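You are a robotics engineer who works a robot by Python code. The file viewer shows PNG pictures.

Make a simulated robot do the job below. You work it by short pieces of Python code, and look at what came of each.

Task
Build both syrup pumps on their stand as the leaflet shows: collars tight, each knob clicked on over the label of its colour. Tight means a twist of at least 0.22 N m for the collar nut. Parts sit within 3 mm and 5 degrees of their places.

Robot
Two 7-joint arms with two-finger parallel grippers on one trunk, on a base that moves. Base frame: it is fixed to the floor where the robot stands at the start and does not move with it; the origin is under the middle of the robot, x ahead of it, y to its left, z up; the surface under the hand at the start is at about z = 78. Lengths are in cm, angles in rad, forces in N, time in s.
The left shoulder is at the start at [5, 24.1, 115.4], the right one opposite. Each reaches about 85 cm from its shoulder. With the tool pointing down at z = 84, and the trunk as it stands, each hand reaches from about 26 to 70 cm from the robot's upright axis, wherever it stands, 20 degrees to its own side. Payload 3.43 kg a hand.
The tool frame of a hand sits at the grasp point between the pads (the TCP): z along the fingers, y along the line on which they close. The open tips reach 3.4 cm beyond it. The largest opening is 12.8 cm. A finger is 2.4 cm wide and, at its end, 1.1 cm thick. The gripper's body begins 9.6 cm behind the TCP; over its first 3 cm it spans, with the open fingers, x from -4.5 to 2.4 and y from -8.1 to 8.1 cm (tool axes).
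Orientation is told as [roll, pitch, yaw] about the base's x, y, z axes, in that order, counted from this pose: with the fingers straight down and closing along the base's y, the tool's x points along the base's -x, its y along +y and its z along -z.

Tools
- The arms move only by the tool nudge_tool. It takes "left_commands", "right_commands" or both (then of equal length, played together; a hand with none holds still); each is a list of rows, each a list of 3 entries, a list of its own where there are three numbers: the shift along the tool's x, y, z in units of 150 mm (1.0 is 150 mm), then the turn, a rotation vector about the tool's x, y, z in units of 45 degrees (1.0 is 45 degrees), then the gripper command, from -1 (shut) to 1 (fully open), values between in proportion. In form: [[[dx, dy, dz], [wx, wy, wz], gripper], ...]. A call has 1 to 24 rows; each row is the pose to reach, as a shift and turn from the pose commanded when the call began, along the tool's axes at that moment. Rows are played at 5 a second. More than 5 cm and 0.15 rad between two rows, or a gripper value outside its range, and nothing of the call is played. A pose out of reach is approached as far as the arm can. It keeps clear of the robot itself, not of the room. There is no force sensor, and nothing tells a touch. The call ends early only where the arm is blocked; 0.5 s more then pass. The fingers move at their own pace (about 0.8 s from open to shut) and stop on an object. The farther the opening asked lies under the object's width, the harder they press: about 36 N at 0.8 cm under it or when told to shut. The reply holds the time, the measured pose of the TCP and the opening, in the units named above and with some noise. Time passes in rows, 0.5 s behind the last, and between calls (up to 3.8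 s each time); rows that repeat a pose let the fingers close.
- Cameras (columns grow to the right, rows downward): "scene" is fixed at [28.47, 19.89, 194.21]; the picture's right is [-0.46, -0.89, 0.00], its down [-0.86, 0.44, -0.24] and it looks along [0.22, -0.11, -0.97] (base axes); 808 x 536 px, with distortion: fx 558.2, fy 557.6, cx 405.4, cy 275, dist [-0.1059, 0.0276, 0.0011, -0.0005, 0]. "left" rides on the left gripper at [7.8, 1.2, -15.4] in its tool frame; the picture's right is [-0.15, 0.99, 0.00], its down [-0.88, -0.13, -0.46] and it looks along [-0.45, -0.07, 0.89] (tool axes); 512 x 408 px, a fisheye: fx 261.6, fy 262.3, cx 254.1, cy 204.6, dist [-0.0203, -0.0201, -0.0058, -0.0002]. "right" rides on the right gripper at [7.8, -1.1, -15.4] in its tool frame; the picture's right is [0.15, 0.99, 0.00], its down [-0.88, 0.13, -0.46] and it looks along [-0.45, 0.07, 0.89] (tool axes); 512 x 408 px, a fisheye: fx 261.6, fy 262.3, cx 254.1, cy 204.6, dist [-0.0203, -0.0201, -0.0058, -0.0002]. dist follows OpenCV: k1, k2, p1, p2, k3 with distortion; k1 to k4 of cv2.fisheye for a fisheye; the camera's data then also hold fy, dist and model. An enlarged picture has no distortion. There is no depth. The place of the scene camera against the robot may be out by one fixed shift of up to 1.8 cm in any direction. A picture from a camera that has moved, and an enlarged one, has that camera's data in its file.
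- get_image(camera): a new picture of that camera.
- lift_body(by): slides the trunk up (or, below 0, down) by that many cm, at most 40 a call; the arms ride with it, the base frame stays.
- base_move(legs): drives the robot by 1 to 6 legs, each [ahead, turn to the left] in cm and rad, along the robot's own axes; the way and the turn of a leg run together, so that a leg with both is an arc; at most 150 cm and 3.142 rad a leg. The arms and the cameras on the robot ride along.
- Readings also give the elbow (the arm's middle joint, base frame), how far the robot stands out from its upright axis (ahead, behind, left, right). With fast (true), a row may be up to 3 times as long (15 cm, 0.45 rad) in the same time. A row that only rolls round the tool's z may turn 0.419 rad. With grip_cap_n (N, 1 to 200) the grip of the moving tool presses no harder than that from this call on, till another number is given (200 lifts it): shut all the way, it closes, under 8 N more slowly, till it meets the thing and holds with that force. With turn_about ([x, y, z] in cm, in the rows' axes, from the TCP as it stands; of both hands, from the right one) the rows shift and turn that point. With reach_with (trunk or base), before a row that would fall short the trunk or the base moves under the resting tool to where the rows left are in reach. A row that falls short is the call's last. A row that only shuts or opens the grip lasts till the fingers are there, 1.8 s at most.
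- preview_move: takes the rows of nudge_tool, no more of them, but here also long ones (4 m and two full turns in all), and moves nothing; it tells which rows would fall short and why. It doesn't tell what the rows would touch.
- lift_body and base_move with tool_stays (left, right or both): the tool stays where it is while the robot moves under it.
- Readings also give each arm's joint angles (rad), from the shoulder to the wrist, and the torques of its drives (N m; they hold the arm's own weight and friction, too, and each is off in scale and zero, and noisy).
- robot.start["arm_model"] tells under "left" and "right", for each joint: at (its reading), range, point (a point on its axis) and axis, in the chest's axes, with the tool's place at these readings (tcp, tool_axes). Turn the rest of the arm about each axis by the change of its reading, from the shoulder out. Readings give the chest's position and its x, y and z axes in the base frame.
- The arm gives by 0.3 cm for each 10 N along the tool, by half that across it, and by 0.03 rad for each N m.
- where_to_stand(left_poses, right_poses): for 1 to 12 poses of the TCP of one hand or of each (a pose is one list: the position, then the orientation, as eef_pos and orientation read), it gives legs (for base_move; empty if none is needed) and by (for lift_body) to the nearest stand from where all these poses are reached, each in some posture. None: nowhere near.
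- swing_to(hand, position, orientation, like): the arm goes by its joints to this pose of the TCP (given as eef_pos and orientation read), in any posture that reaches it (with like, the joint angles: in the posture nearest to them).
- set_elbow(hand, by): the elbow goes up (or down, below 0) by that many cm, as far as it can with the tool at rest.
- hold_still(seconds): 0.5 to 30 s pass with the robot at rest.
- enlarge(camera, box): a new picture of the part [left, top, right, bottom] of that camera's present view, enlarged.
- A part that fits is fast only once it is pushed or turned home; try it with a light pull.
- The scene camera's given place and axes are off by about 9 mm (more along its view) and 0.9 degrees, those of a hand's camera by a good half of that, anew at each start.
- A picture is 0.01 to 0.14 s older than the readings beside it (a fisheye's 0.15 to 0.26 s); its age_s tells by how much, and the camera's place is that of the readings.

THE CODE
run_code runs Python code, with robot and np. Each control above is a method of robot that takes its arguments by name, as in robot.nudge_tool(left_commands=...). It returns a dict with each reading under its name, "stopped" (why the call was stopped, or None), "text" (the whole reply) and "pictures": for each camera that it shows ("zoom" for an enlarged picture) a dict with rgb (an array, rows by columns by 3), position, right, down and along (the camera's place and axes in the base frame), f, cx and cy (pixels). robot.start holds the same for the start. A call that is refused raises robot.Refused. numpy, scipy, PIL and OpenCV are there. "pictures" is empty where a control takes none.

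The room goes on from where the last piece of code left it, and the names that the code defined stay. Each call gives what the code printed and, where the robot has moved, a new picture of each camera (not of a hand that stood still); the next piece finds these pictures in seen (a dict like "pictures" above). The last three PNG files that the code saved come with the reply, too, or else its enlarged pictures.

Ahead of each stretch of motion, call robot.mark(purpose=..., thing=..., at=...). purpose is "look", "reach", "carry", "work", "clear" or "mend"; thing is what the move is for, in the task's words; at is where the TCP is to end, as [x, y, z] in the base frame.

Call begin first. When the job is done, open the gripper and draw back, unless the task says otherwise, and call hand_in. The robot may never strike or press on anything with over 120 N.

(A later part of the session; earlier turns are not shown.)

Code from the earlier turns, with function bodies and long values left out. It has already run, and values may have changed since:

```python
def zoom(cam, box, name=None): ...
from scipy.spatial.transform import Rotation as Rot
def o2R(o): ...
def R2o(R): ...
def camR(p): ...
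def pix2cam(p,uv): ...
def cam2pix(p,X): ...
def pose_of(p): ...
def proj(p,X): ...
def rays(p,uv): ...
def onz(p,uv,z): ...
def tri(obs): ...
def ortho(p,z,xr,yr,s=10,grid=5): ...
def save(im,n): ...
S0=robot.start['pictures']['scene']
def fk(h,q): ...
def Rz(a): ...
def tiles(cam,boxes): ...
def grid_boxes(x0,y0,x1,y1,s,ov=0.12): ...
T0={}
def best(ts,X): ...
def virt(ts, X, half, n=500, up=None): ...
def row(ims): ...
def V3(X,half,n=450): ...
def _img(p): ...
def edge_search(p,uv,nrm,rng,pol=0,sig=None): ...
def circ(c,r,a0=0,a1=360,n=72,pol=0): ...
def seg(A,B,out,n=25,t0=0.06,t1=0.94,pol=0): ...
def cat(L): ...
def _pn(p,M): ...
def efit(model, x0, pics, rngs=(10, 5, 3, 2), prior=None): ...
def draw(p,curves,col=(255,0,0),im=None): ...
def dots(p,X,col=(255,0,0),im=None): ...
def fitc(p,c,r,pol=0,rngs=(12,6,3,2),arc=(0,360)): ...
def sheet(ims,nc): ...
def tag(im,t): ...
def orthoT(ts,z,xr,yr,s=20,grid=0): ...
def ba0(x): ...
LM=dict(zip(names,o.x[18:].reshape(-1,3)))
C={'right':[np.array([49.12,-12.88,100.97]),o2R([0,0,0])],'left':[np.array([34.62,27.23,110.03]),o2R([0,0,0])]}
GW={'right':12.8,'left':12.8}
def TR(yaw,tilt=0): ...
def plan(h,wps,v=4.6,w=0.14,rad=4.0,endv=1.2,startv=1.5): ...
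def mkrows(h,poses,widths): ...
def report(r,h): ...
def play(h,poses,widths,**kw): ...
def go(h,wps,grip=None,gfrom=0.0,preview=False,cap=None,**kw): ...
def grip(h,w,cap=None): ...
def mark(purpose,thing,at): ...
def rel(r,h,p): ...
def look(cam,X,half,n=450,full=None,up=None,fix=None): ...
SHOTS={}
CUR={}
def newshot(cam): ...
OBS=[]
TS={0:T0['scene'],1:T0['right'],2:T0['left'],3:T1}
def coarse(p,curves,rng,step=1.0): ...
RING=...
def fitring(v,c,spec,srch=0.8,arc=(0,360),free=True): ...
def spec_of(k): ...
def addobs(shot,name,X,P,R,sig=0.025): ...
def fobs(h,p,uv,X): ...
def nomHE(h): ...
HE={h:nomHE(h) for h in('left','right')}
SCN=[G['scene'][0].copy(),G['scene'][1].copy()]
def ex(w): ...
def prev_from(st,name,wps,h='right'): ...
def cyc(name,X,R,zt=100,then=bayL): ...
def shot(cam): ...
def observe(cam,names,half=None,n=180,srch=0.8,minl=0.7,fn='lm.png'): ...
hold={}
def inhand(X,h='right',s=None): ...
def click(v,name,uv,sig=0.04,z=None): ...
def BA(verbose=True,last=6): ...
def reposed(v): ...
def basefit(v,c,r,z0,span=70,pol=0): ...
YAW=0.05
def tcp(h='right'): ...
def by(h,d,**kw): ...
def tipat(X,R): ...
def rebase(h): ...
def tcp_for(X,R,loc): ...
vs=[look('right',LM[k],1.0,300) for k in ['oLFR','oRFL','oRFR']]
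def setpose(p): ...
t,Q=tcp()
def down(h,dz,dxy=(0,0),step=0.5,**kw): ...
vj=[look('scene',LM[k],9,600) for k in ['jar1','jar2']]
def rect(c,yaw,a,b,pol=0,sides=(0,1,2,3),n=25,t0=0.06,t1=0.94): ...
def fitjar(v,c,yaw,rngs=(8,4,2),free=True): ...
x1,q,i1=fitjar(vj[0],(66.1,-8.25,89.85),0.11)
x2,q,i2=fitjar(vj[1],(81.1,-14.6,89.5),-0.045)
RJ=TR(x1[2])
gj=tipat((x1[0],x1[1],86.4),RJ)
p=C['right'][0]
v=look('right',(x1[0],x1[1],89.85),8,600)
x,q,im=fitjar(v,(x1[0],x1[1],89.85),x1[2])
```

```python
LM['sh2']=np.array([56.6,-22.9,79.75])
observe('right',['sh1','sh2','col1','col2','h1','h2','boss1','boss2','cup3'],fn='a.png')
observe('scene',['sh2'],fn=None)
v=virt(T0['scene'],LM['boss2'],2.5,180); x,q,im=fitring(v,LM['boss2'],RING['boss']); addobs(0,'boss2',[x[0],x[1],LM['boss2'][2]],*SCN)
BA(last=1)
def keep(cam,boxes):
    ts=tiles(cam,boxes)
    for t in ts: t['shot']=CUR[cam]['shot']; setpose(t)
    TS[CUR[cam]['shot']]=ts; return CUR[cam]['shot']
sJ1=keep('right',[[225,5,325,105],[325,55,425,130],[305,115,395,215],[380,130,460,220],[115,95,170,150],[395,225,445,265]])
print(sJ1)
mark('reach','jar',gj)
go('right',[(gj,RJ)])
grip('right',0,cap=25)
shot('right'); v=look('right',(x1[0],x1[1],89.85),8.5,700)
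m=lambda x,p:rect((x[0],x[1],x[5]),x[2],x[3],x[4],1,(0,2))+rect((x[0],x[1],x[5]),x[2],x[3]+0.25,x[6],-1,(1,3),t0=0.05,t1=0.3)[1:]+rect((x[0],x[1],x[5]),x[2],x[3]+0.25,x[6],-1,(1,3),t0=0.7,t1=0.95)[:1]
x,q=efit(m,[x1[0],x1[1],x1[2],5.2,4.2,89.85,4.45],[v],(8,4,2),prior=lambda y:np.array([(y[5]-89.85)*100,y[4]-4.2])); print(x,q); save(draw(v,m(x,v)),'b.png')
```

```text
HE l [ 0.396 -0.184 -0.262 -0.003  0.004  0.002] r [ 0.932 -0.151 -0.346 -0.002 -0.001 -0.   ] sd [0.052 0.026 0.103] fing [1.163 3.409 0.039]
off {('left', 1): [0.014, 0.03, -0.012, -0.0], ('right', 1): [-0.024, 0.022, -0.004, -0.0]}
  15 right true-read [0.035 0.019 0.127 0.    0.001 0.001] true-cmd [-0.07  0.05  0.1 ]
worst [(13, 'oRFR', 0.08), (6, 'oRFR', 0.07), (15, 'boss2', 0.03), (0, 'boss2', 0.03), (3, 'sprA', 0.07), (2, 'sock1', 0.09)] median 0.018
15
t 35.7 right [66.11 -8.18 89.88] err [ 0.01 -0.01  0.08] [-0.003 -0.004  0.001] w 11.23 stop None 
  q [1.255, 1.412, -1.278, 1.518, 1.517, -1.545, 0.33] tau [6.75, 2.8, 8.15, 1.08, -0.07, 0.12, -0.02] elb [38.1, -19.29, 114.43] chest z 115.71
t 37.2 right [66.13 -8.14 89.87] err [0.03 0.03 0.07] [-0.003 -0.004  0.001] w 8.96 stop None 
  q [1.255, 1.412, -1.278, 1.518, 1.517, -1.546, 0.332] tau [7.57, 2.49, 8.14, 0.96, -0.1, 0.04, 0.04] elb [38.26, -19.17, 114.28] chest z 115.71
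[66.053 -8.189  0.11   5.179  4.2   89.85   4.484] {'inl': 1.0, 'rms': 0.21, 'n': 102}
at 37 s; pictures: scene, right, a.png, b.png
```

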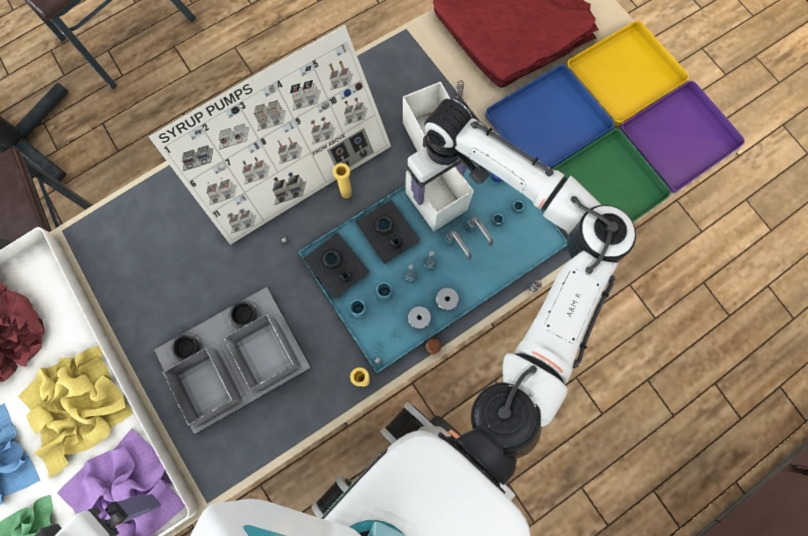

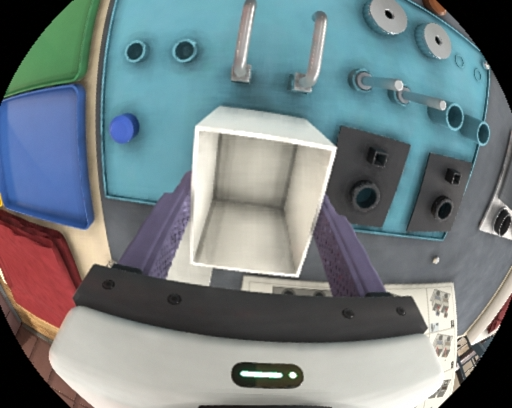

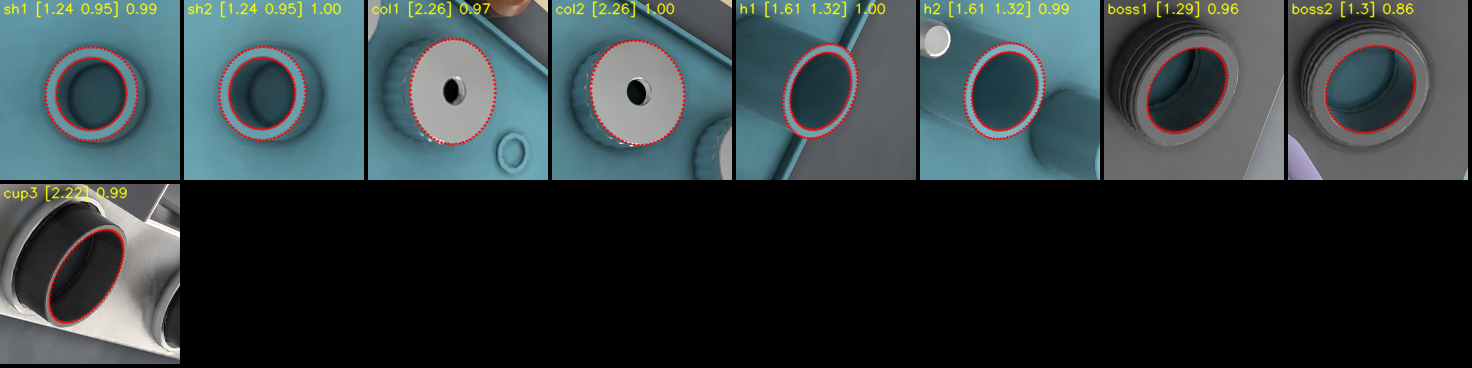

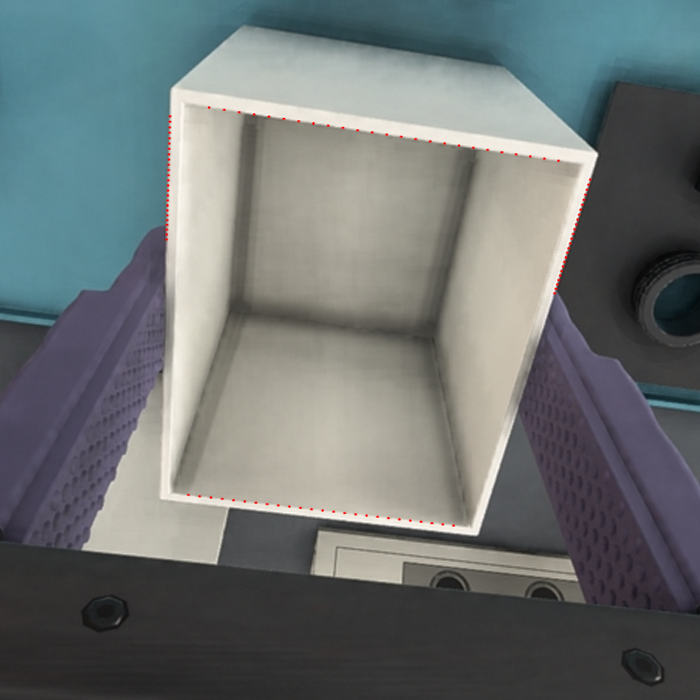

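```python
hold['jar']=inhand([x[0],x[1],89.85]); hold['jarR']=tcp()[1].T@Rz(x[2]); print(hold['jar'])
BAYR=np.array([52.70,39.19,84.75]); BAYL=np.array([52.02,52.66,84.75])
RP=TR(YAW); pl=tcp_for((BAYL[0],BAYL[1],96.95),RP,hold['jar'])
mark('carry','jar',pl-[0,0,7])
go('right',[(gj+[0,0,11],RJ),(pl+[0,0,3.8],RP),(pl,RP)],rad=3.5)
shot('right'); t,Q=tcp()
v=look('right',(48.5,52.5,85),8,800)
def jarcurves(t,Q):
    c=t+Q@hold['jar']; M=Q@hold['jarR']
    K=[c+M@np.array([sx*5.48,sy*4.48,z]) for z in(0,-11.45) for sx,sy in[(1,-1),(1,1),(-1,1),(-1,-1)]]
    return [seg(K[i],K[j],(0,0,1),20,0,1) for i,j in[(0,1),(1,2),(2,3),(3,0),(6,7),(2,6),(3,7)]]
save(draw(v,rect(BAYL,YAW,5.82,4.83),(0,255,0),draw(v,jarcurves(t,Q))),'a.png')
vs=[look('right',LM[k],1.2,300) for k in ['oRNR','oRNL','oRFL']]
save(row([dots(v,[LM[k] for k in ['oRNR','oRNL','oRFL']]) for v in vs]),'b.png')
```

```text
[ 0.052 -0.019 -0.036]
t 41.4 right [52.03 52.78 96.82] err [-0.04  0.1  -0.09] [-0.004 -0.002  0.002] w 8.94 stop None 
  q [1.6, -0.133, -1.447, 1.042, 1.532, -1.691, 1.464] tau [13.68, -0.6, 7.71, 0.75, -0.07, 0.05, 0.0] elb [48.44, 23.3, 116.75] chest z 115.74
at 41 s; pictures: scene, right, a.png, b.png
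```

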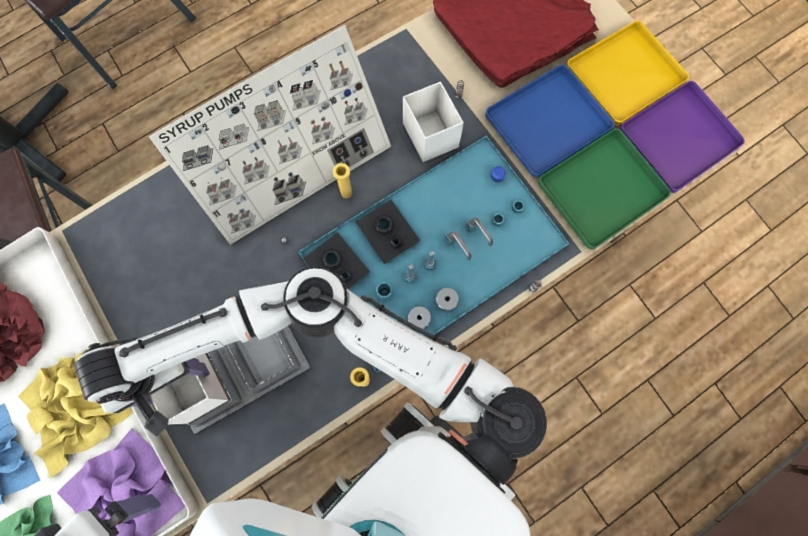

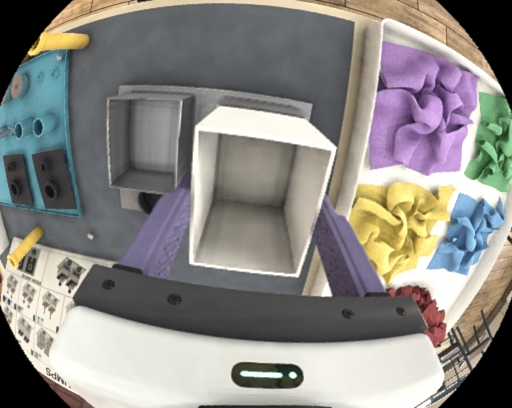

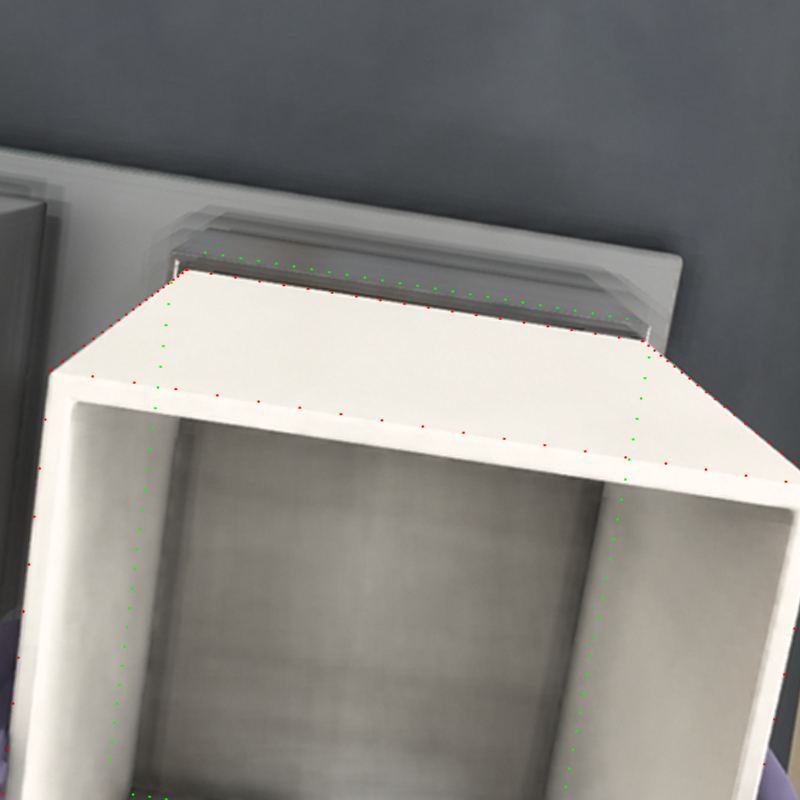

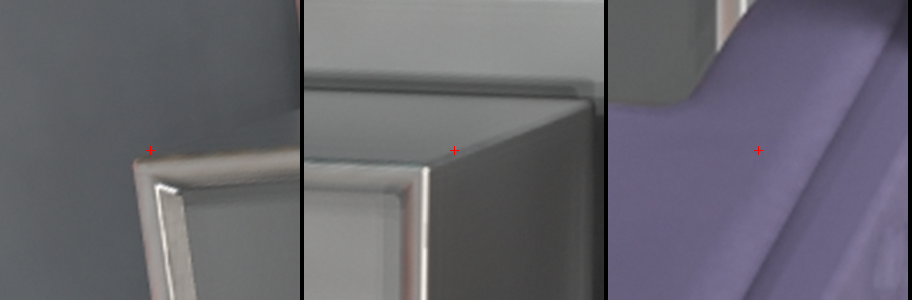

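```python
click(vs[0],'oRNR',(134,160),0.04); click(vs[1],'oRNL',(431-304,167),0.04)
observe('right',['h1','boss1','barA','col1','barB'],fn='b.png'); BA(last=1)
t,Q=tcp(); c=t+Q@hold['jar']; M=Q@hold['jarR']; print('jar bottom',c+M@[0,0,-11.45],Rot.from_matrix(M).as_euler('xyz'))
print({k:LM[k].round(2).tolist() for k in ['oRNR','oRFR','oRFL','oRNL','oLFR','ringL','cup3']})
vc=[look('right',BAYL+Rz(YAW)@[-5.5,s*4.5,0],1.2,500) for s in(-1,1)]
save(row([draw(v,rect(BAYL,YAW,5.82,4.83,n=200,t0=0,t1=1),(0,255,0),draw(v,jarcurves(t,Q))) for v in vc]),'a.png')
```

```text
HE l [ 0.401 -0.192 -0.267 -0.003  0.005  0.002] r [ 0.946 -0.139 -0.359 -0.002 -0.002 -0.   ] sd [0.051 0.023 0.103] fing [1.164 3.41  0.042]
off {('left', 1): [0.045, -0.021, -0.007, -0.0], ('right', 1): [-0.036, 0.037, -0.012, -0.0]}
  17 right true-read [-0.029  0.014  0.083 -0.001 -0.    -0.   ] true-cmd [-0.07  0.11 -0.01]
worst [(13, 'oRFR', 0.09), (6, 'oRFR', 0.08), (6, 'oRNL', 0.07), (5, 'barB', 0.03), (15, 'boss2', 0.03), (17, 'oRNL', 0.05)] median 0.017
jar bottom [51.932 52.752 85.489] [-0.002  0.002  0.05 ]
{'oRNR': [47.12, 34.04, 84.75], 'oRFR': [58.76, 34.65, 84.61], 'oRFL': [58.29, 44.29, 84.66], 'oRNL': [46.64, 43.72, 84.66], 'oLFR': [58.06, 48.12, 84.79], 'ringL': [61.38, 53.13, 79.16], 'cup3': [62.15, 39.72, 80.63]}
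at 41 s; pictures: b.png, a.png
```

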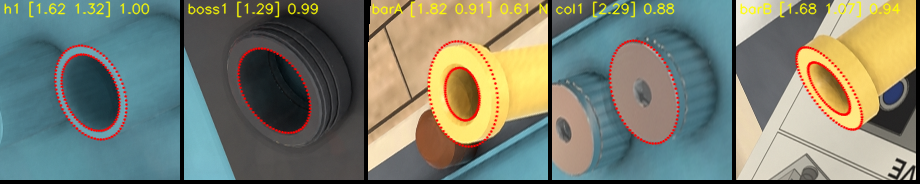

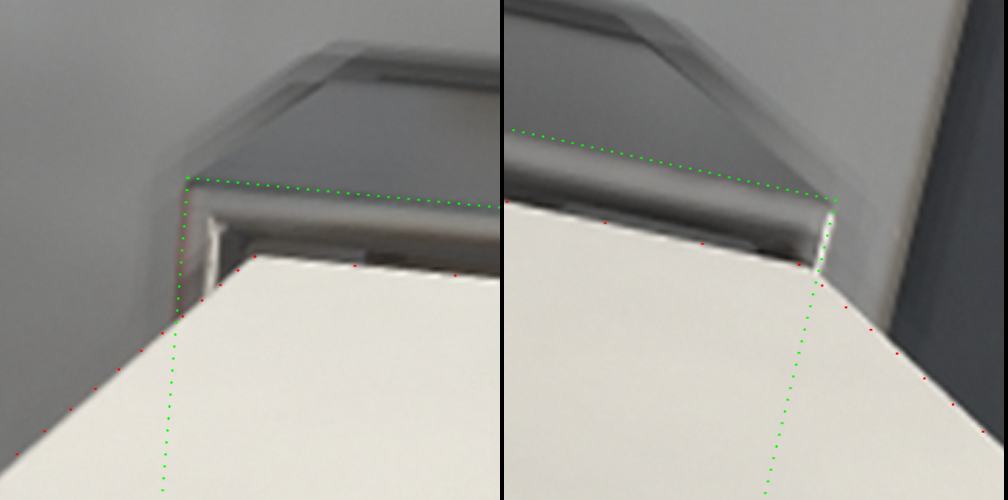

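```python
def lower(h,dzs,dxy=(0,0),**kw):
    p=C[h][0]+[dxy[0],dxy[1],0]
    return play(h,[(p-[0,0,d],C[h][1],0) for d in dzs],[GW[h]]*len(dzs),**kw)
mark('carry','jar',C['right'][0]-[0,0,7])
lower('right',[0.3,0.8,1.5,2.7,4.2,5.5,6.4,6.85,7.03],(0.09,-0.09))
shot('right'); t,Q=tcp(); print(t)
v=look('right',(50,52.5,88),9,700); save(draw(v,rect(BAYL,YAW,5.82,4.83),(0,255,0),draw(v,jarcurves(t,Q))),'a.png')
```

```text
t 43.4 right [52.01 52.64 90.1 ] err [-0.15  0.05  0.22] [-0.006 -0.004  0.002] w 8.94 stop None 
  q [1.494, -0.122, -1.527, 1.054, 1.473, -1.583, 1.464] tau [11.43, -0.85, 5.37, 1.01, -0.39, 0.2, 0.1] elb [48.59, 22.9, 113.73] chest z 115.71
[52.131 52.601 89.927]
at 43 s; pictures: scene, right, a.png
```

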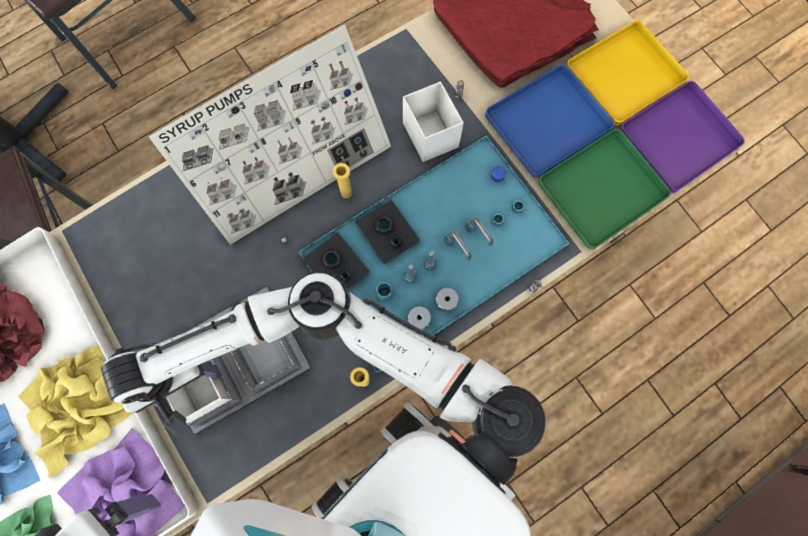

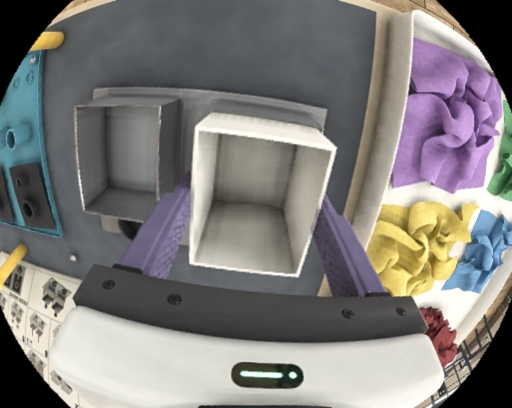

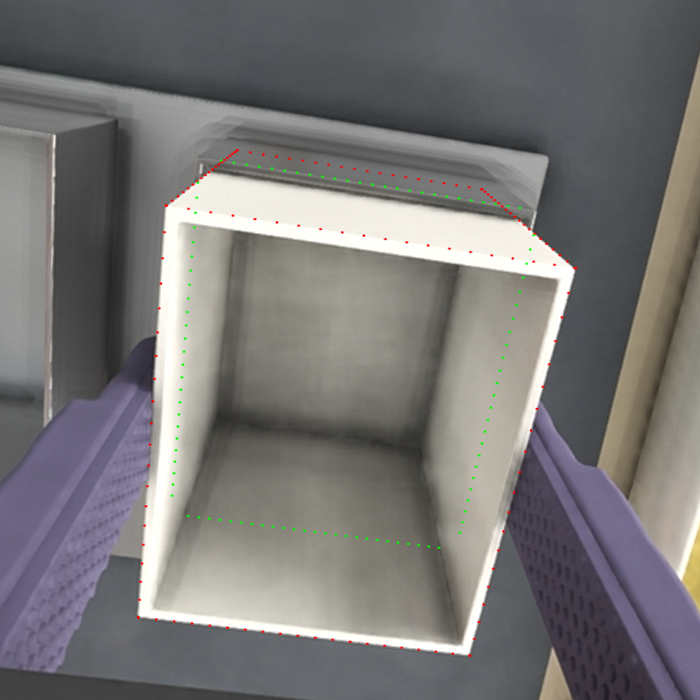

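```python
b1,b2=onz(S0,[(230,243),(390,150)],78.0); print(b1,b2,np.linalg.norm(b1-b2))
for z in [82,86,90,95,100]:
    a1,a2=onz(S0,[(150,135),(345,27)],z); print(z,a1.round(1),a2.round(1),np.linalg.norm(a1-a2).round(1),np.linalg.norm(a1-b1).round(1),((a1-b1)@(b2-b1)/42).round(1))
RJ2=TR(x2[2],0.25); gj2=tipat((x2[0]+0.35,x2[1]-0.05,86.2),RJ2)
RP2=TR(YAW,0.25)
poses=[(C['right'][0]+[0,0,6],C['right'][1],0),(gj2+[0,0,7],RJ2,0),(gj2,RJ2,0),(gj2+[-3,0,12],RJ2,0),(np.array([52,39.2,103]),RP2,0),(np.array([52,39.2,90]),RP2,0)]
print(robot.preview_move(right_commands=mkrows('right',poses,[11]*6))['text'])
```

```text
[78.592 36.236 78.   ] [82.057 -4.887 78.   ] 41.26817581489407
82 [109.2  42.1  82. ] [114.   -9.4  82. ] 51.7 31.4 -3.2
86 [106.3  41.3  86. ] [111.   -8.3  86. ] 49.8 29.3 -2.6
90 [103.5  40.5  90. ] [108.   -7.3  90. ] 48.0 28.0 -2.1
95 [99.9 39.5 95. ] [104.2  -6.   95. ] 45.7 27.5 -1.4
100 [ 96.4  38.4 100. ] [100.5  -4.7 100. ] 43.4 28.4 -0.7
every row is in reach
at 43 s; pictures: scene
```

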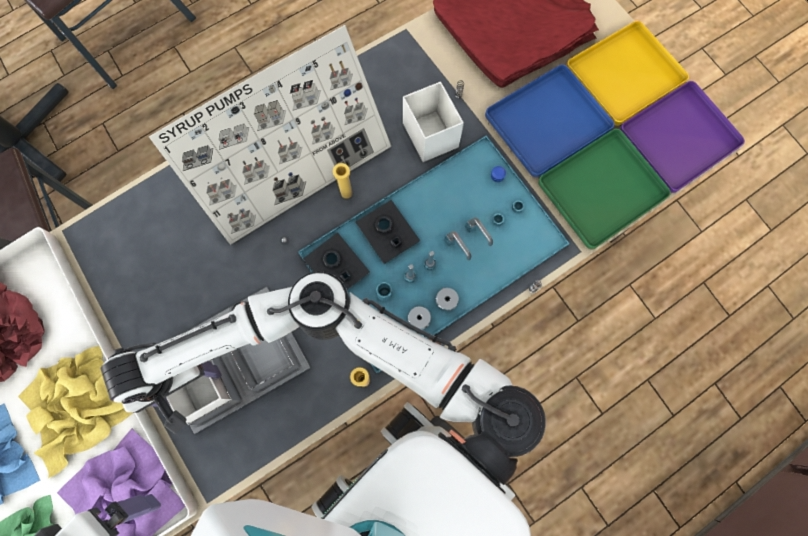

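```python
mark('clear','jar',C['right'][0]+[0,0,6])
grip('right',11.0)
mark('reach','jar',gj2)
p=C['right'][0]
go('right',[(p+[0,0,8],None),(gj2+[-1,0,8.5],RJ2),(gj2+[0,0,4.8],RJ2)],rad=3.5)
shot('right'); observe('right',['sh1','sh2','boss2','h2','barB'],fn='a.png'); BA(last=1)
def fitjar2(v,c,yaw,t1=0.94):
    z=c[2]
    m=lambda x,p:rect((x[0],x[1],z),x[2],x[3],x[4],1,(0,2))+rect((x[0],x[1],z),x[2],x[3],x[4],-1,(1,3),t0=0.05,t1=0.95)
    x,q=efit(m,[c[0],c[1],yaw,5.19,4.48],[v],(8,4,2)); return x,q,draw(v,m(x,v))
v=look('right',(x2[0],x2[1],89.5),8,600); x,q,im=fitjar2(v,(x2[0],x2[1]-0.05,89.5),x2[2]); print(x,q); save(im,'b.png')
LM['sprB']=np.array([86.6,-24.9,82.6])
vsB=[look('right',LM['sprB']-[0,0,2],4,400),virt(T0['scene'],LM['sprB']-[0,0,2],4,400)]; vsB[1]['shot']=0
save(row([v['rgb'] for v in vsB]),'c.png')
```

```text
t 44.2 right [52.12 52.56 89.78] err [-0.04 -0.03 -0.1 ] [-0.004 -0.006  0.002] w 10.96 stop None 
  q [1.492, -0.122, -1.529, 1.054, 1.471, -1.581, 1.466] tau [13.38, -0.13, 7.06, 1.66, -0.09, 0.11, 0.12] elb [48.58, 22.7, 113.49] chest z 115.69
t 48.7 right [ 80.71 -14.52  94.46] err [ 0.05 -0.    0.17] [-0.003 -0.002  0.001] w 10.96 stop None 
  q [1.484, 1.131, -1.346, 0.838, 1.421, -1.403, 0.084] tau [9.97, 1.37, 5.97, 1.52, -0.22, 0.49, 0.06] elb [44.87, -13.22, 114.85] chest z 116.02
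HE l [ 0.458 -0.144 -0.281 -0.005  0.003  0.002] r [ 1.056 -0.093 -0.395 -0.006 -0.004 -0.   ] sd [0.052 0.023 0.102] fing [1.169 3.417 0.059]
off {('left', 1): [0.037, 0.008, -0.036, -0.0], ('right', 1): [-0.007, 0.039, -0.006, -0.0]}
  19 right true-read [-0.042  0.238 -0.389  0.019 -0.    -0.   ] true-cmd [ 0.01  0.24 -0.22]
worst [(19, 'h2', 0.7), (19, 'sh1', 0.41), (19, 'boss2', 0.3), (15, 'sh2', 0.17), (15, 'boss2', 0.13), (19, 'barB', 0.07)] median 0.022
[ 81.092 -14.497  -0.051   5.249   4.337] {'inl': 0.95, 'rms': 0.37, 'n': 95}
at 49 s; pictures: scene, right, a.png, b.png, c.png
```

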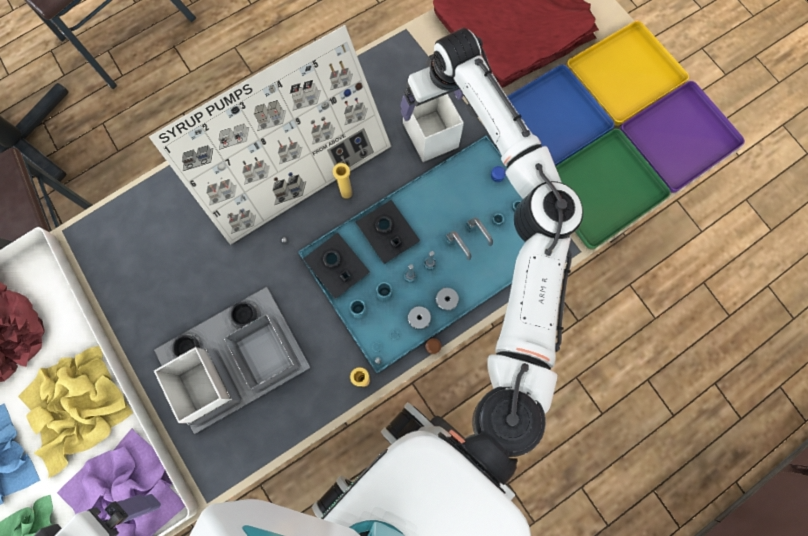

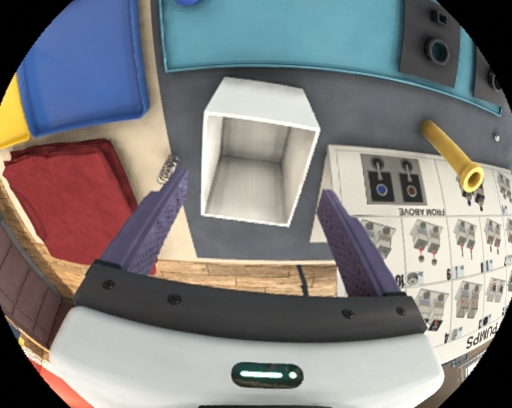

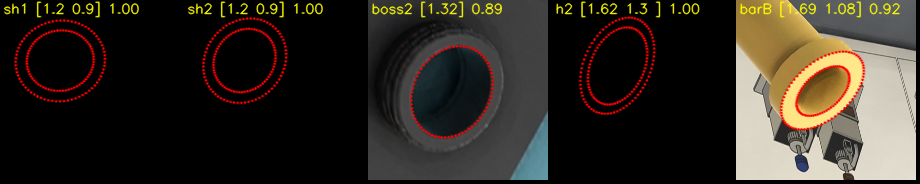

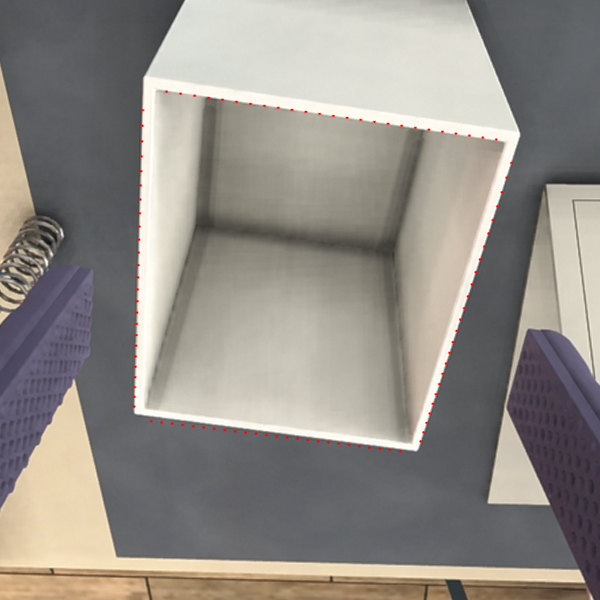

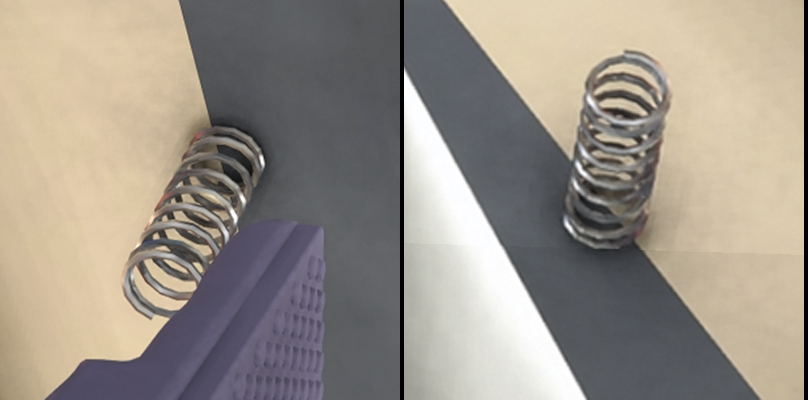

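```python
OBS[:]=[o for o in OBS if not(o[0]==19 and o[1] in('sh1','sh2','h2'))]
def inview(p,X,m=14):
    uv=proj(p,X)[0]; P,R=pose_of(p); h,w=p['rgb'].shape[:2]
    return m<uv[0]<w-m and m<uv[1]<h-m and (np.array(X)-P)@R[:,2]>0
def observe(cam,names,n=180,srch=0.5,minl=0.75,fn='lm.png'):
    p=CUR[cam]; ims=[]
    for k in names:
        if not inview(p,LM[k]): continue
        sp=spec_of(k); v=look(cam,LM[k],sp[0][0]*1.4+0.7,n)
        try: x,q,im=fitring(v,LM[k],sp,srch)
        except Exception as e: print(k,'fail',e); continue
        ok=q['inl']>=minl and q['n']>50*len(sp) and abs(x[2]-sp[0][0])<0.03+0.02*sp[0][0]
        if ok: addobs(p['shot'],k,[x[0],x[1],LM[k][2]],*pose_of(p))
        ims.append(tag(im,'%s %s %.2f%s'%(k,x[2:].round(2),q['inl'],'' if ok else ' NO')))
    if fn and ims: save(sheet(ims,8),fn)
    return ims
RING.update(barA=[(1.70,-1),(1.07,1)],barB=[(1.70,-1),(1.07,1)],sh=[(1.24,-1),(0.95,1)],boss=[(1.31,1)],h=[(1.62,-1),(1.32,1)])
BA(last=1)
reposed(v); x,q,im=fitjar2(v,(x2[0],x2[1]-0.05,89.5),x2[2]); print(x,q); save(im,'b.png')
for w in vsB: 
    if w['shot']==0: w['P'],w['R']=SCN[0],SCN[1]@w['Rrel']
    else: reposed(w)
print('spring B bottom',tri([(vsB[0],(226,158)),(vsB[1],(606-404,215))]),'top',tri([(vsB[0],(166,284)),(vsB[1],(627-404,89))]))
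```

```text
HE l [ 0.404 -0.189 -0.307 -0.003  0.004  0.002] r [ 0.942 -0.148 -0.405 -0.002 -0.001 -0.   ] sd [0.049 0.022 0.098] fing [1.166 3.405 0.051]
off {('left', 1): [0.052, -0.02, -0.002, -0.0], ('right', 1): [-0.031, 0.036, 0.003, -0.0]}
  19 right true-read [-0.098  0.044 -0.123  0.001  0.001  0.   ] true-cmd [-0.05  0.04  0.04]
worst [(13, 'oRFR', 0.09), (6, 'oRFR', 0.08), (15, 'boss2', 0.04), (6, 'oRNL', 0.07), (5, 'barB', 0.03), (17, 'oRNL', 0.05)] median 0.017
[ 81.004 -14.774  -0.047   5.082   4.393] {'inl': 1.0, 'rms': 0.18, 'n': 100}
spring B bottom (array([ 87.288, -25.598,  78.243]), [0.018, 0.018]) top (array([ 87.593, -25.73 ,  82.445]), [0.012, 0.012])
at 49 s; pictures: b.png
```

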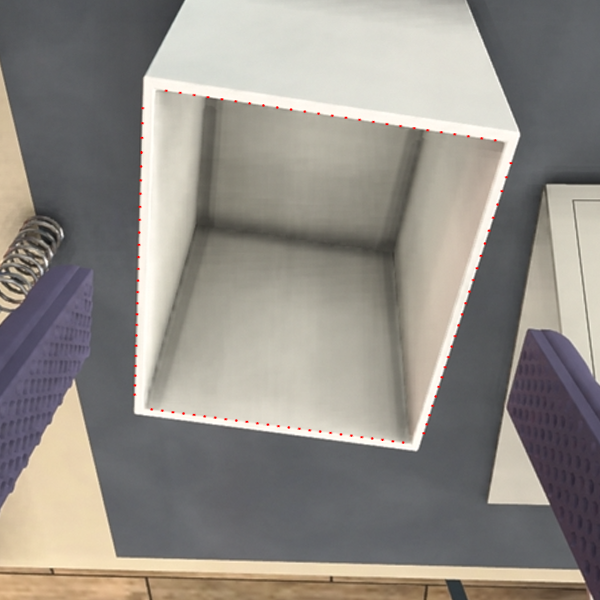

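```python
def fitjarz(v,c,yaw,held=False):
    if held: m=lambda x,p:rect(x[:3],x[3],5.179,4.2,1,(0,2))+rect(x[:3],x[3],5.43,4.484,-1,(3,),t0=0.05,t1=0.3)+rect(x[:3],x[3],5.43,4.484,-1,(1,),t0=0.7,t1=0.95)
    else: m=lambda x,p:rect(x[:3],x[3],5.179,4.484,1,(0,2))+rect(x[:3],x[3],5.179,4.484,-1,(1,3))
    x,q=efit(m,[*c,yaw],[v],(10,5,3,2)); return x,q,draw(v,m(x,v))
x,q,im=fitjarz(v,(81.2,-14.8,89.2),-0.047); print(x,q); J2=x.copy()
RJ2=TR(J2[3],0.25); gj2=tipat((J2[0]+0.35,J2[1]-0.04,J2[2]-3.3),RJ2)
mark('reach','jar',gj2)
go('right',[(gj2,RJ2)])
grip('right',0,cap=25)
shot('right'); v=look('right',J2[:3],8.5,700); x,q,im=fitjarz(v,J2[:3],J2[3],True); print(x,q); save(im,'a.png')
hold['jar']=inhand(x[:3]); hold['jarR']=tcp()[1].T@Rz(x[3]); print(hold['jar'])
```

```text
[ 81.256 -14.765  89.14   -0.047] {'inl': 1.0, 'rms': 0.21, 'n': 100}
t 49.7 right [ 80.97 -14.83  89.29] err [ 0.2  -0.06  0.16] [-0.003 -0.002  0.003] w 10.96 stop None 
  q [1.421, 1.119, -1.44, 0.805, 1.504, -1.272, 0.072] tau [10.33, 1.83, 6.25, 1.25, -0.11, 0.49, 0.09] elb [45.06, -13.23, 113.54] chest z 115.71
t 51.6 right [ 80.98 -14.84  89.29] err [ 0.21 -0.07  0.16] [-0.003 -0.002  0.003] w 8.94 stop None 
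  q [1.421, 1.121, -1.438, 0.805, 1.504, -1.272, 0.072] tau [10.29, 1.79, 6.07, 0.69, -0.09, 0.36, 0.0] elb [45.06, -13.23, 113.54] chest z 115.71
[ 81.251 -14.826  89.233  -0.047] {'inl': 1.0, 'rms': 0.28, 'n': 100}
[-0.446 -0.026  0.046]
at 52 s; pictures: scene, right, a.png
```

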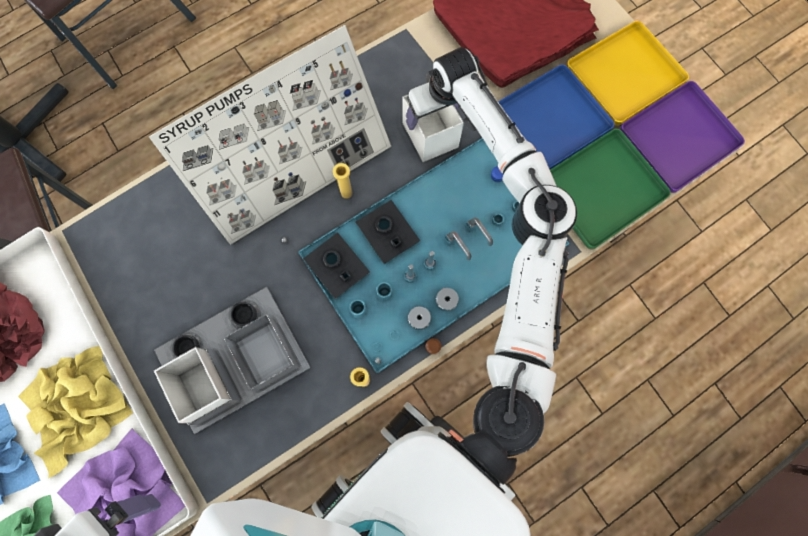

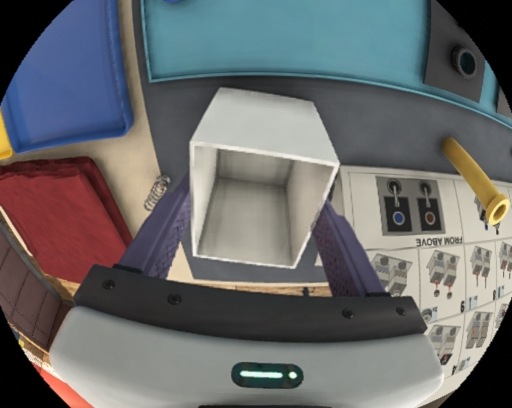

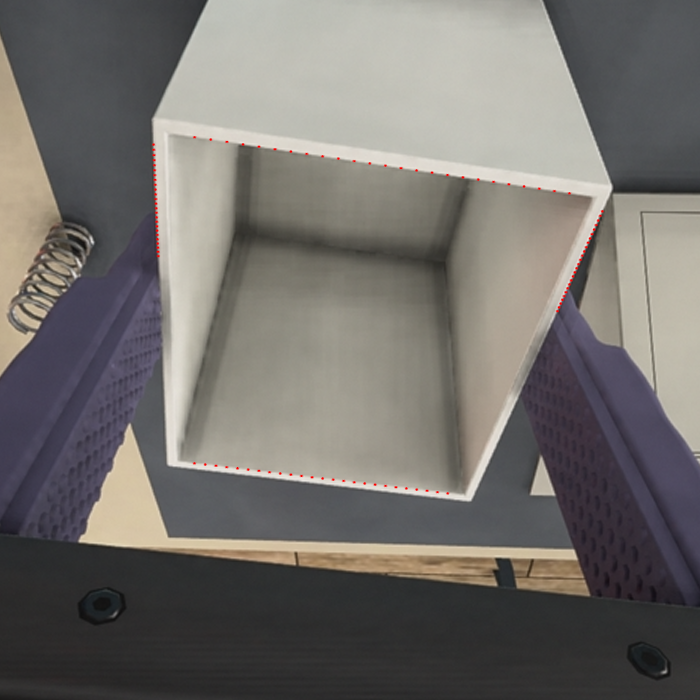

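```python
RP2=Rz(YAW-x[3])@C['right'][1]
pl=tcp_for((BAYR[0],BAYR[1],96.95),RP2,hold['jar'])
mark('carry','jar',pl-[0,0,7])
go('right',[(gj2+[0,0,7],RJ2),((63,-4,102),RP2),(pl+[0,0,4.5],RP2),(pl,RP2)],rad=4)
shot('right')
LM['jarL']=np.array([52.02,52.66,89.85])
observe('right',['h1','boss1','barA','col1','barB'],fn='b.png'); BA(last=1)
t,Q=tcp(); c=t+Q@hold['jar']; M=Q@hold['jarR']; print('jar bottom',c+M@[0,0,-11.45],Rot.from_matrix(M).as_euler('xyz'))
vc=[look('right',BAYR+Rz(YAW)@[-5.5,s*4.5,0],1.2,500) for s in(-1,1)]
save(row([draw(v,rect(BAYR,YAW,5.82,4.83,n=200,t0=0,t1=1),(0,255,0),draw(v,jarcurves(t,Q))) for v in vc]),'a.png')
```

```text
t 55.9 right [52.26 39.26 96.84] err [ 0.    0.07 -0.04] [ 0.001 -0.003  0.003] w 8.94 stop None 
  q [1.604, 0.332, -1.482, 1.838, 1.375, -1.714, 1.77] tau [12.04, 0.35, 8.9, 0.43, -0.42, -0.11, -0.04] elb [52.68, 9.95, 117.13] chest z 115.79
HE l [ 0.405 -0.188 -0.305 -0.003  0.004  0.002] r [ 0.95  -0.14  -0.409 -0.002 -0.002 -0.   ] sd [0.047 0.021 0.09 ] fing [1.166 3.403 0.051]
off {('left', 1): [0.055, -0.023, -0.007, -0.0], ('right', 1): [-0.029, 0.039, 0.002, -0.0]}
  21 right true-read [-0.039 -0.01   0.062 -0.001 -0.001 -0.   ] true-cmd [-0.04  0.06  0.02]
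worst [(5, 'barB', 0.04), (6, 'oRFR', 0.08), (13, 'oRFR', 0.08), (15, 'boss2', 0.04), (6, 'oRNL', 0.07), (17, 'oRNL', 0.05)] median 0.017
jar bottom [52.681 39.285 85.52 ] [ 0.003 -0.002  0.05 ]
at 56 s; pictures: scene, right, b.png, a.png
```

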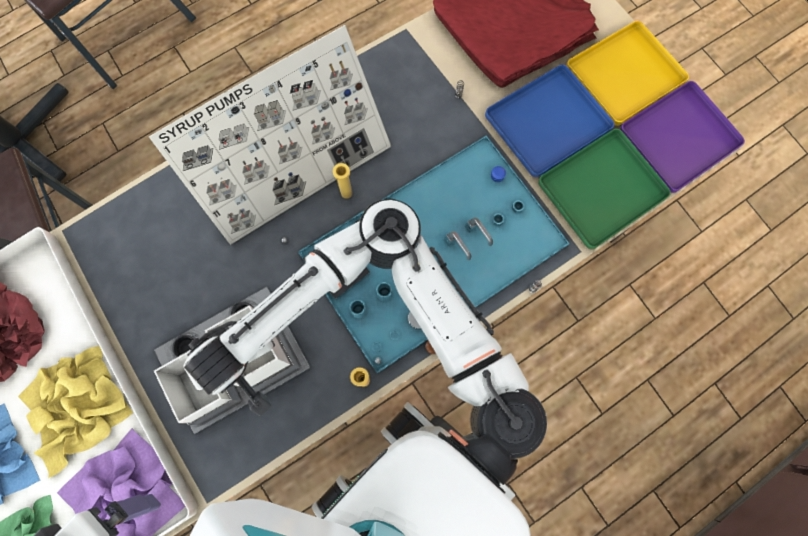

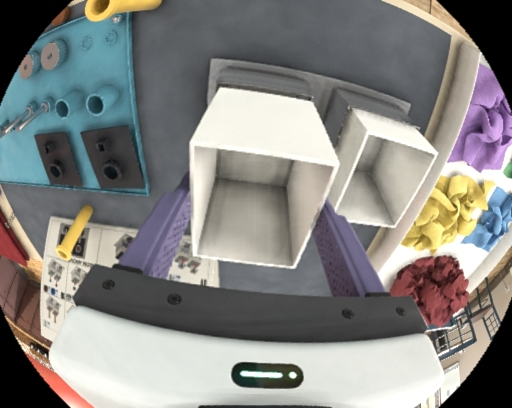

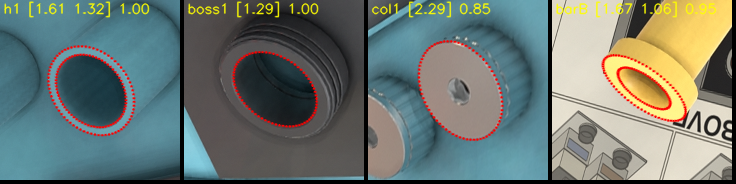

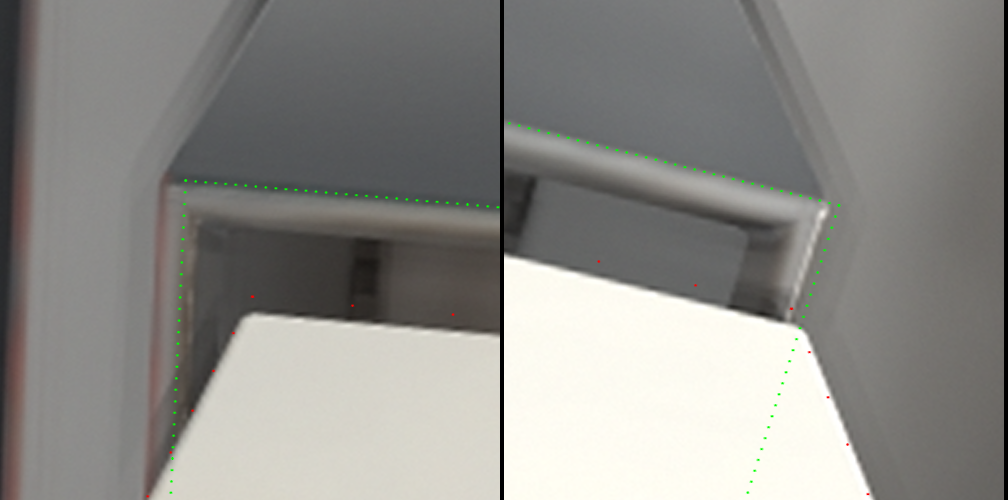

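```python
v=look('right',LM['jarL'],8,600); x,q,im=fitjarz(v,LM['jarL'],YAW); print(x,q); save(im,'a.png')
print('held top',c)
dz=c[2]-89.75
mark('carry','jar',C['right'][0]-[0,0,dz])
lower('right',[0.3,0.8,1.5,2.7,4.2,5.5,6.4,6.9,dz],(0.0,-0.16))
```

```text
[52.071 52.685 90.046  0.049] {'inl': 1.0, 'rms': 0.36, 'n': 93}
held top [52.665 39.248 96.97 ]
t 57.8 right [52.34 39.06 90.08] err [0.08 0.03 0.42] [-0.004 -0.004  0.002] w 8.94 stop None 
  q [1.492, 0.335, -1.581, 1.834, 1.243, -1.613, 1.787] tau [8.18, -0.63, 5.34, 0.48, -0.21, 0.66, 0.0] elb [52.48, 9.46, 113.53] chest z 115.9
at 58 s; pictures: scene, right, a.png
```

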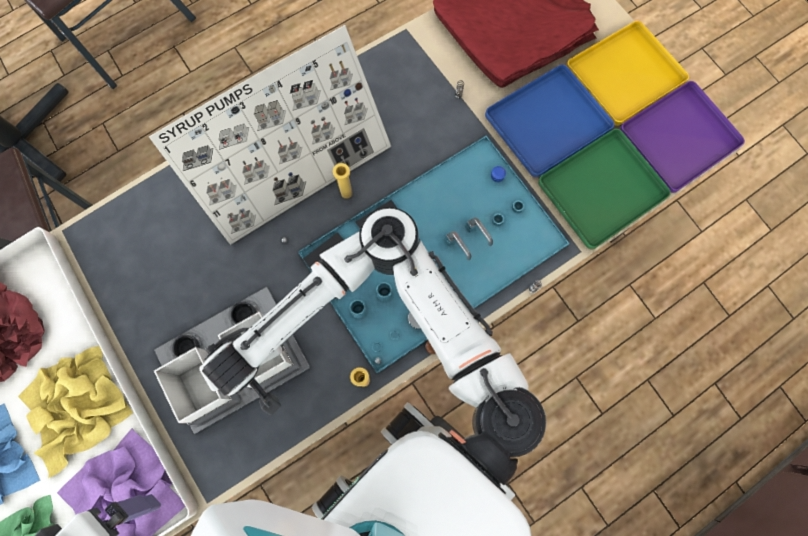

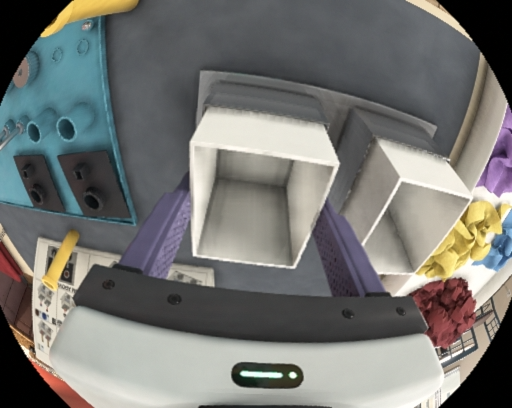

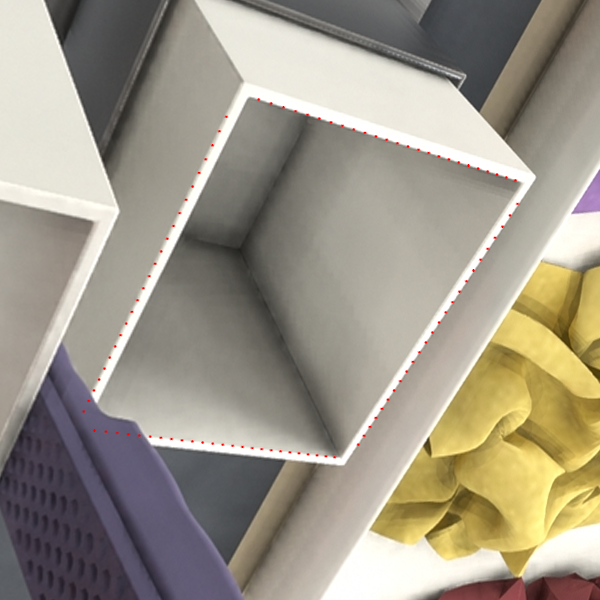

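```python
def sv(s,X,half,n=450,up=None):
    for t in TS[s]: t['shot']=s; setpose(t)
    v=virt(TS[s],X,half,n,up); v['shot']=s; return v
print({k:LM[k].round(2).tolist() for k in ['boss1','boss2','sock1','l1NR','l1NL']})
def lidm(x,p):
    return rect((x[0],x[1],x[5]),x[2],x[3],x[4],0)
LID={}; ims=[]
for k,c,yaw in [('lid1',(63.0,17.8),0.21),('lid2',(64.8,4.8),0.11)]:
    vs=[sv(s,(c[0],c[1],79.5),8,450) for s in (0,15)]
    for v in vs:
        x,q=efit(lidm,[c[0],c[1],yaw,5.7,4.7,79.4],[v],(14,7,3,2),prior=lambda y:np.array([(y[5]-79.4)*1000])); print(k,v['shot'],x,q); ims.append(draw(v,lidm(x,v))); LID[k,v['shot']]=x
save(sheet(ims,2),'a.png')
save(row([sv(2,(60,17,79.5),6,500)['rgb'],sv(3,(60,10,79.5),5,500)['rgb'],sv(1,(60,15,79.5),6,500)['rgb']]),'b.png')
```

```text
{'boss1': [64.29, 18.11, 80.68], 'boss2': [66.04, 4.85, 80.65], 'sock1': [59.51, 17.14, 81.01], 'l1NR': [58.3, 12.08, 79.23], 'l1NL': [56.35, 21.22, 79.38]}
lid1 0 [62.859 17.813  0.202  5.692  4.701 79.4  ] {'inl': 0.88, 'rms': 0.31, 'n': 101}
lid1 15 [62.873 17.683  0.199  5.657  4.639 79.4  ] {'inl': 0.88, 'rms': 0.25, 'n': 101}
lid2 0 [64.587  4.632  0.111  5.683  4.728 79.4  ] {'inl': 0.85, 'rms': 0.21, 'n': 101}
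lid2 15 [64.962  4.616  0.108  6.037  4.694 79.4  ] {'inl': 0.93, 'rms': 0.2, 'n': 98}
at 58 s; pictures: a.png, b.png
```

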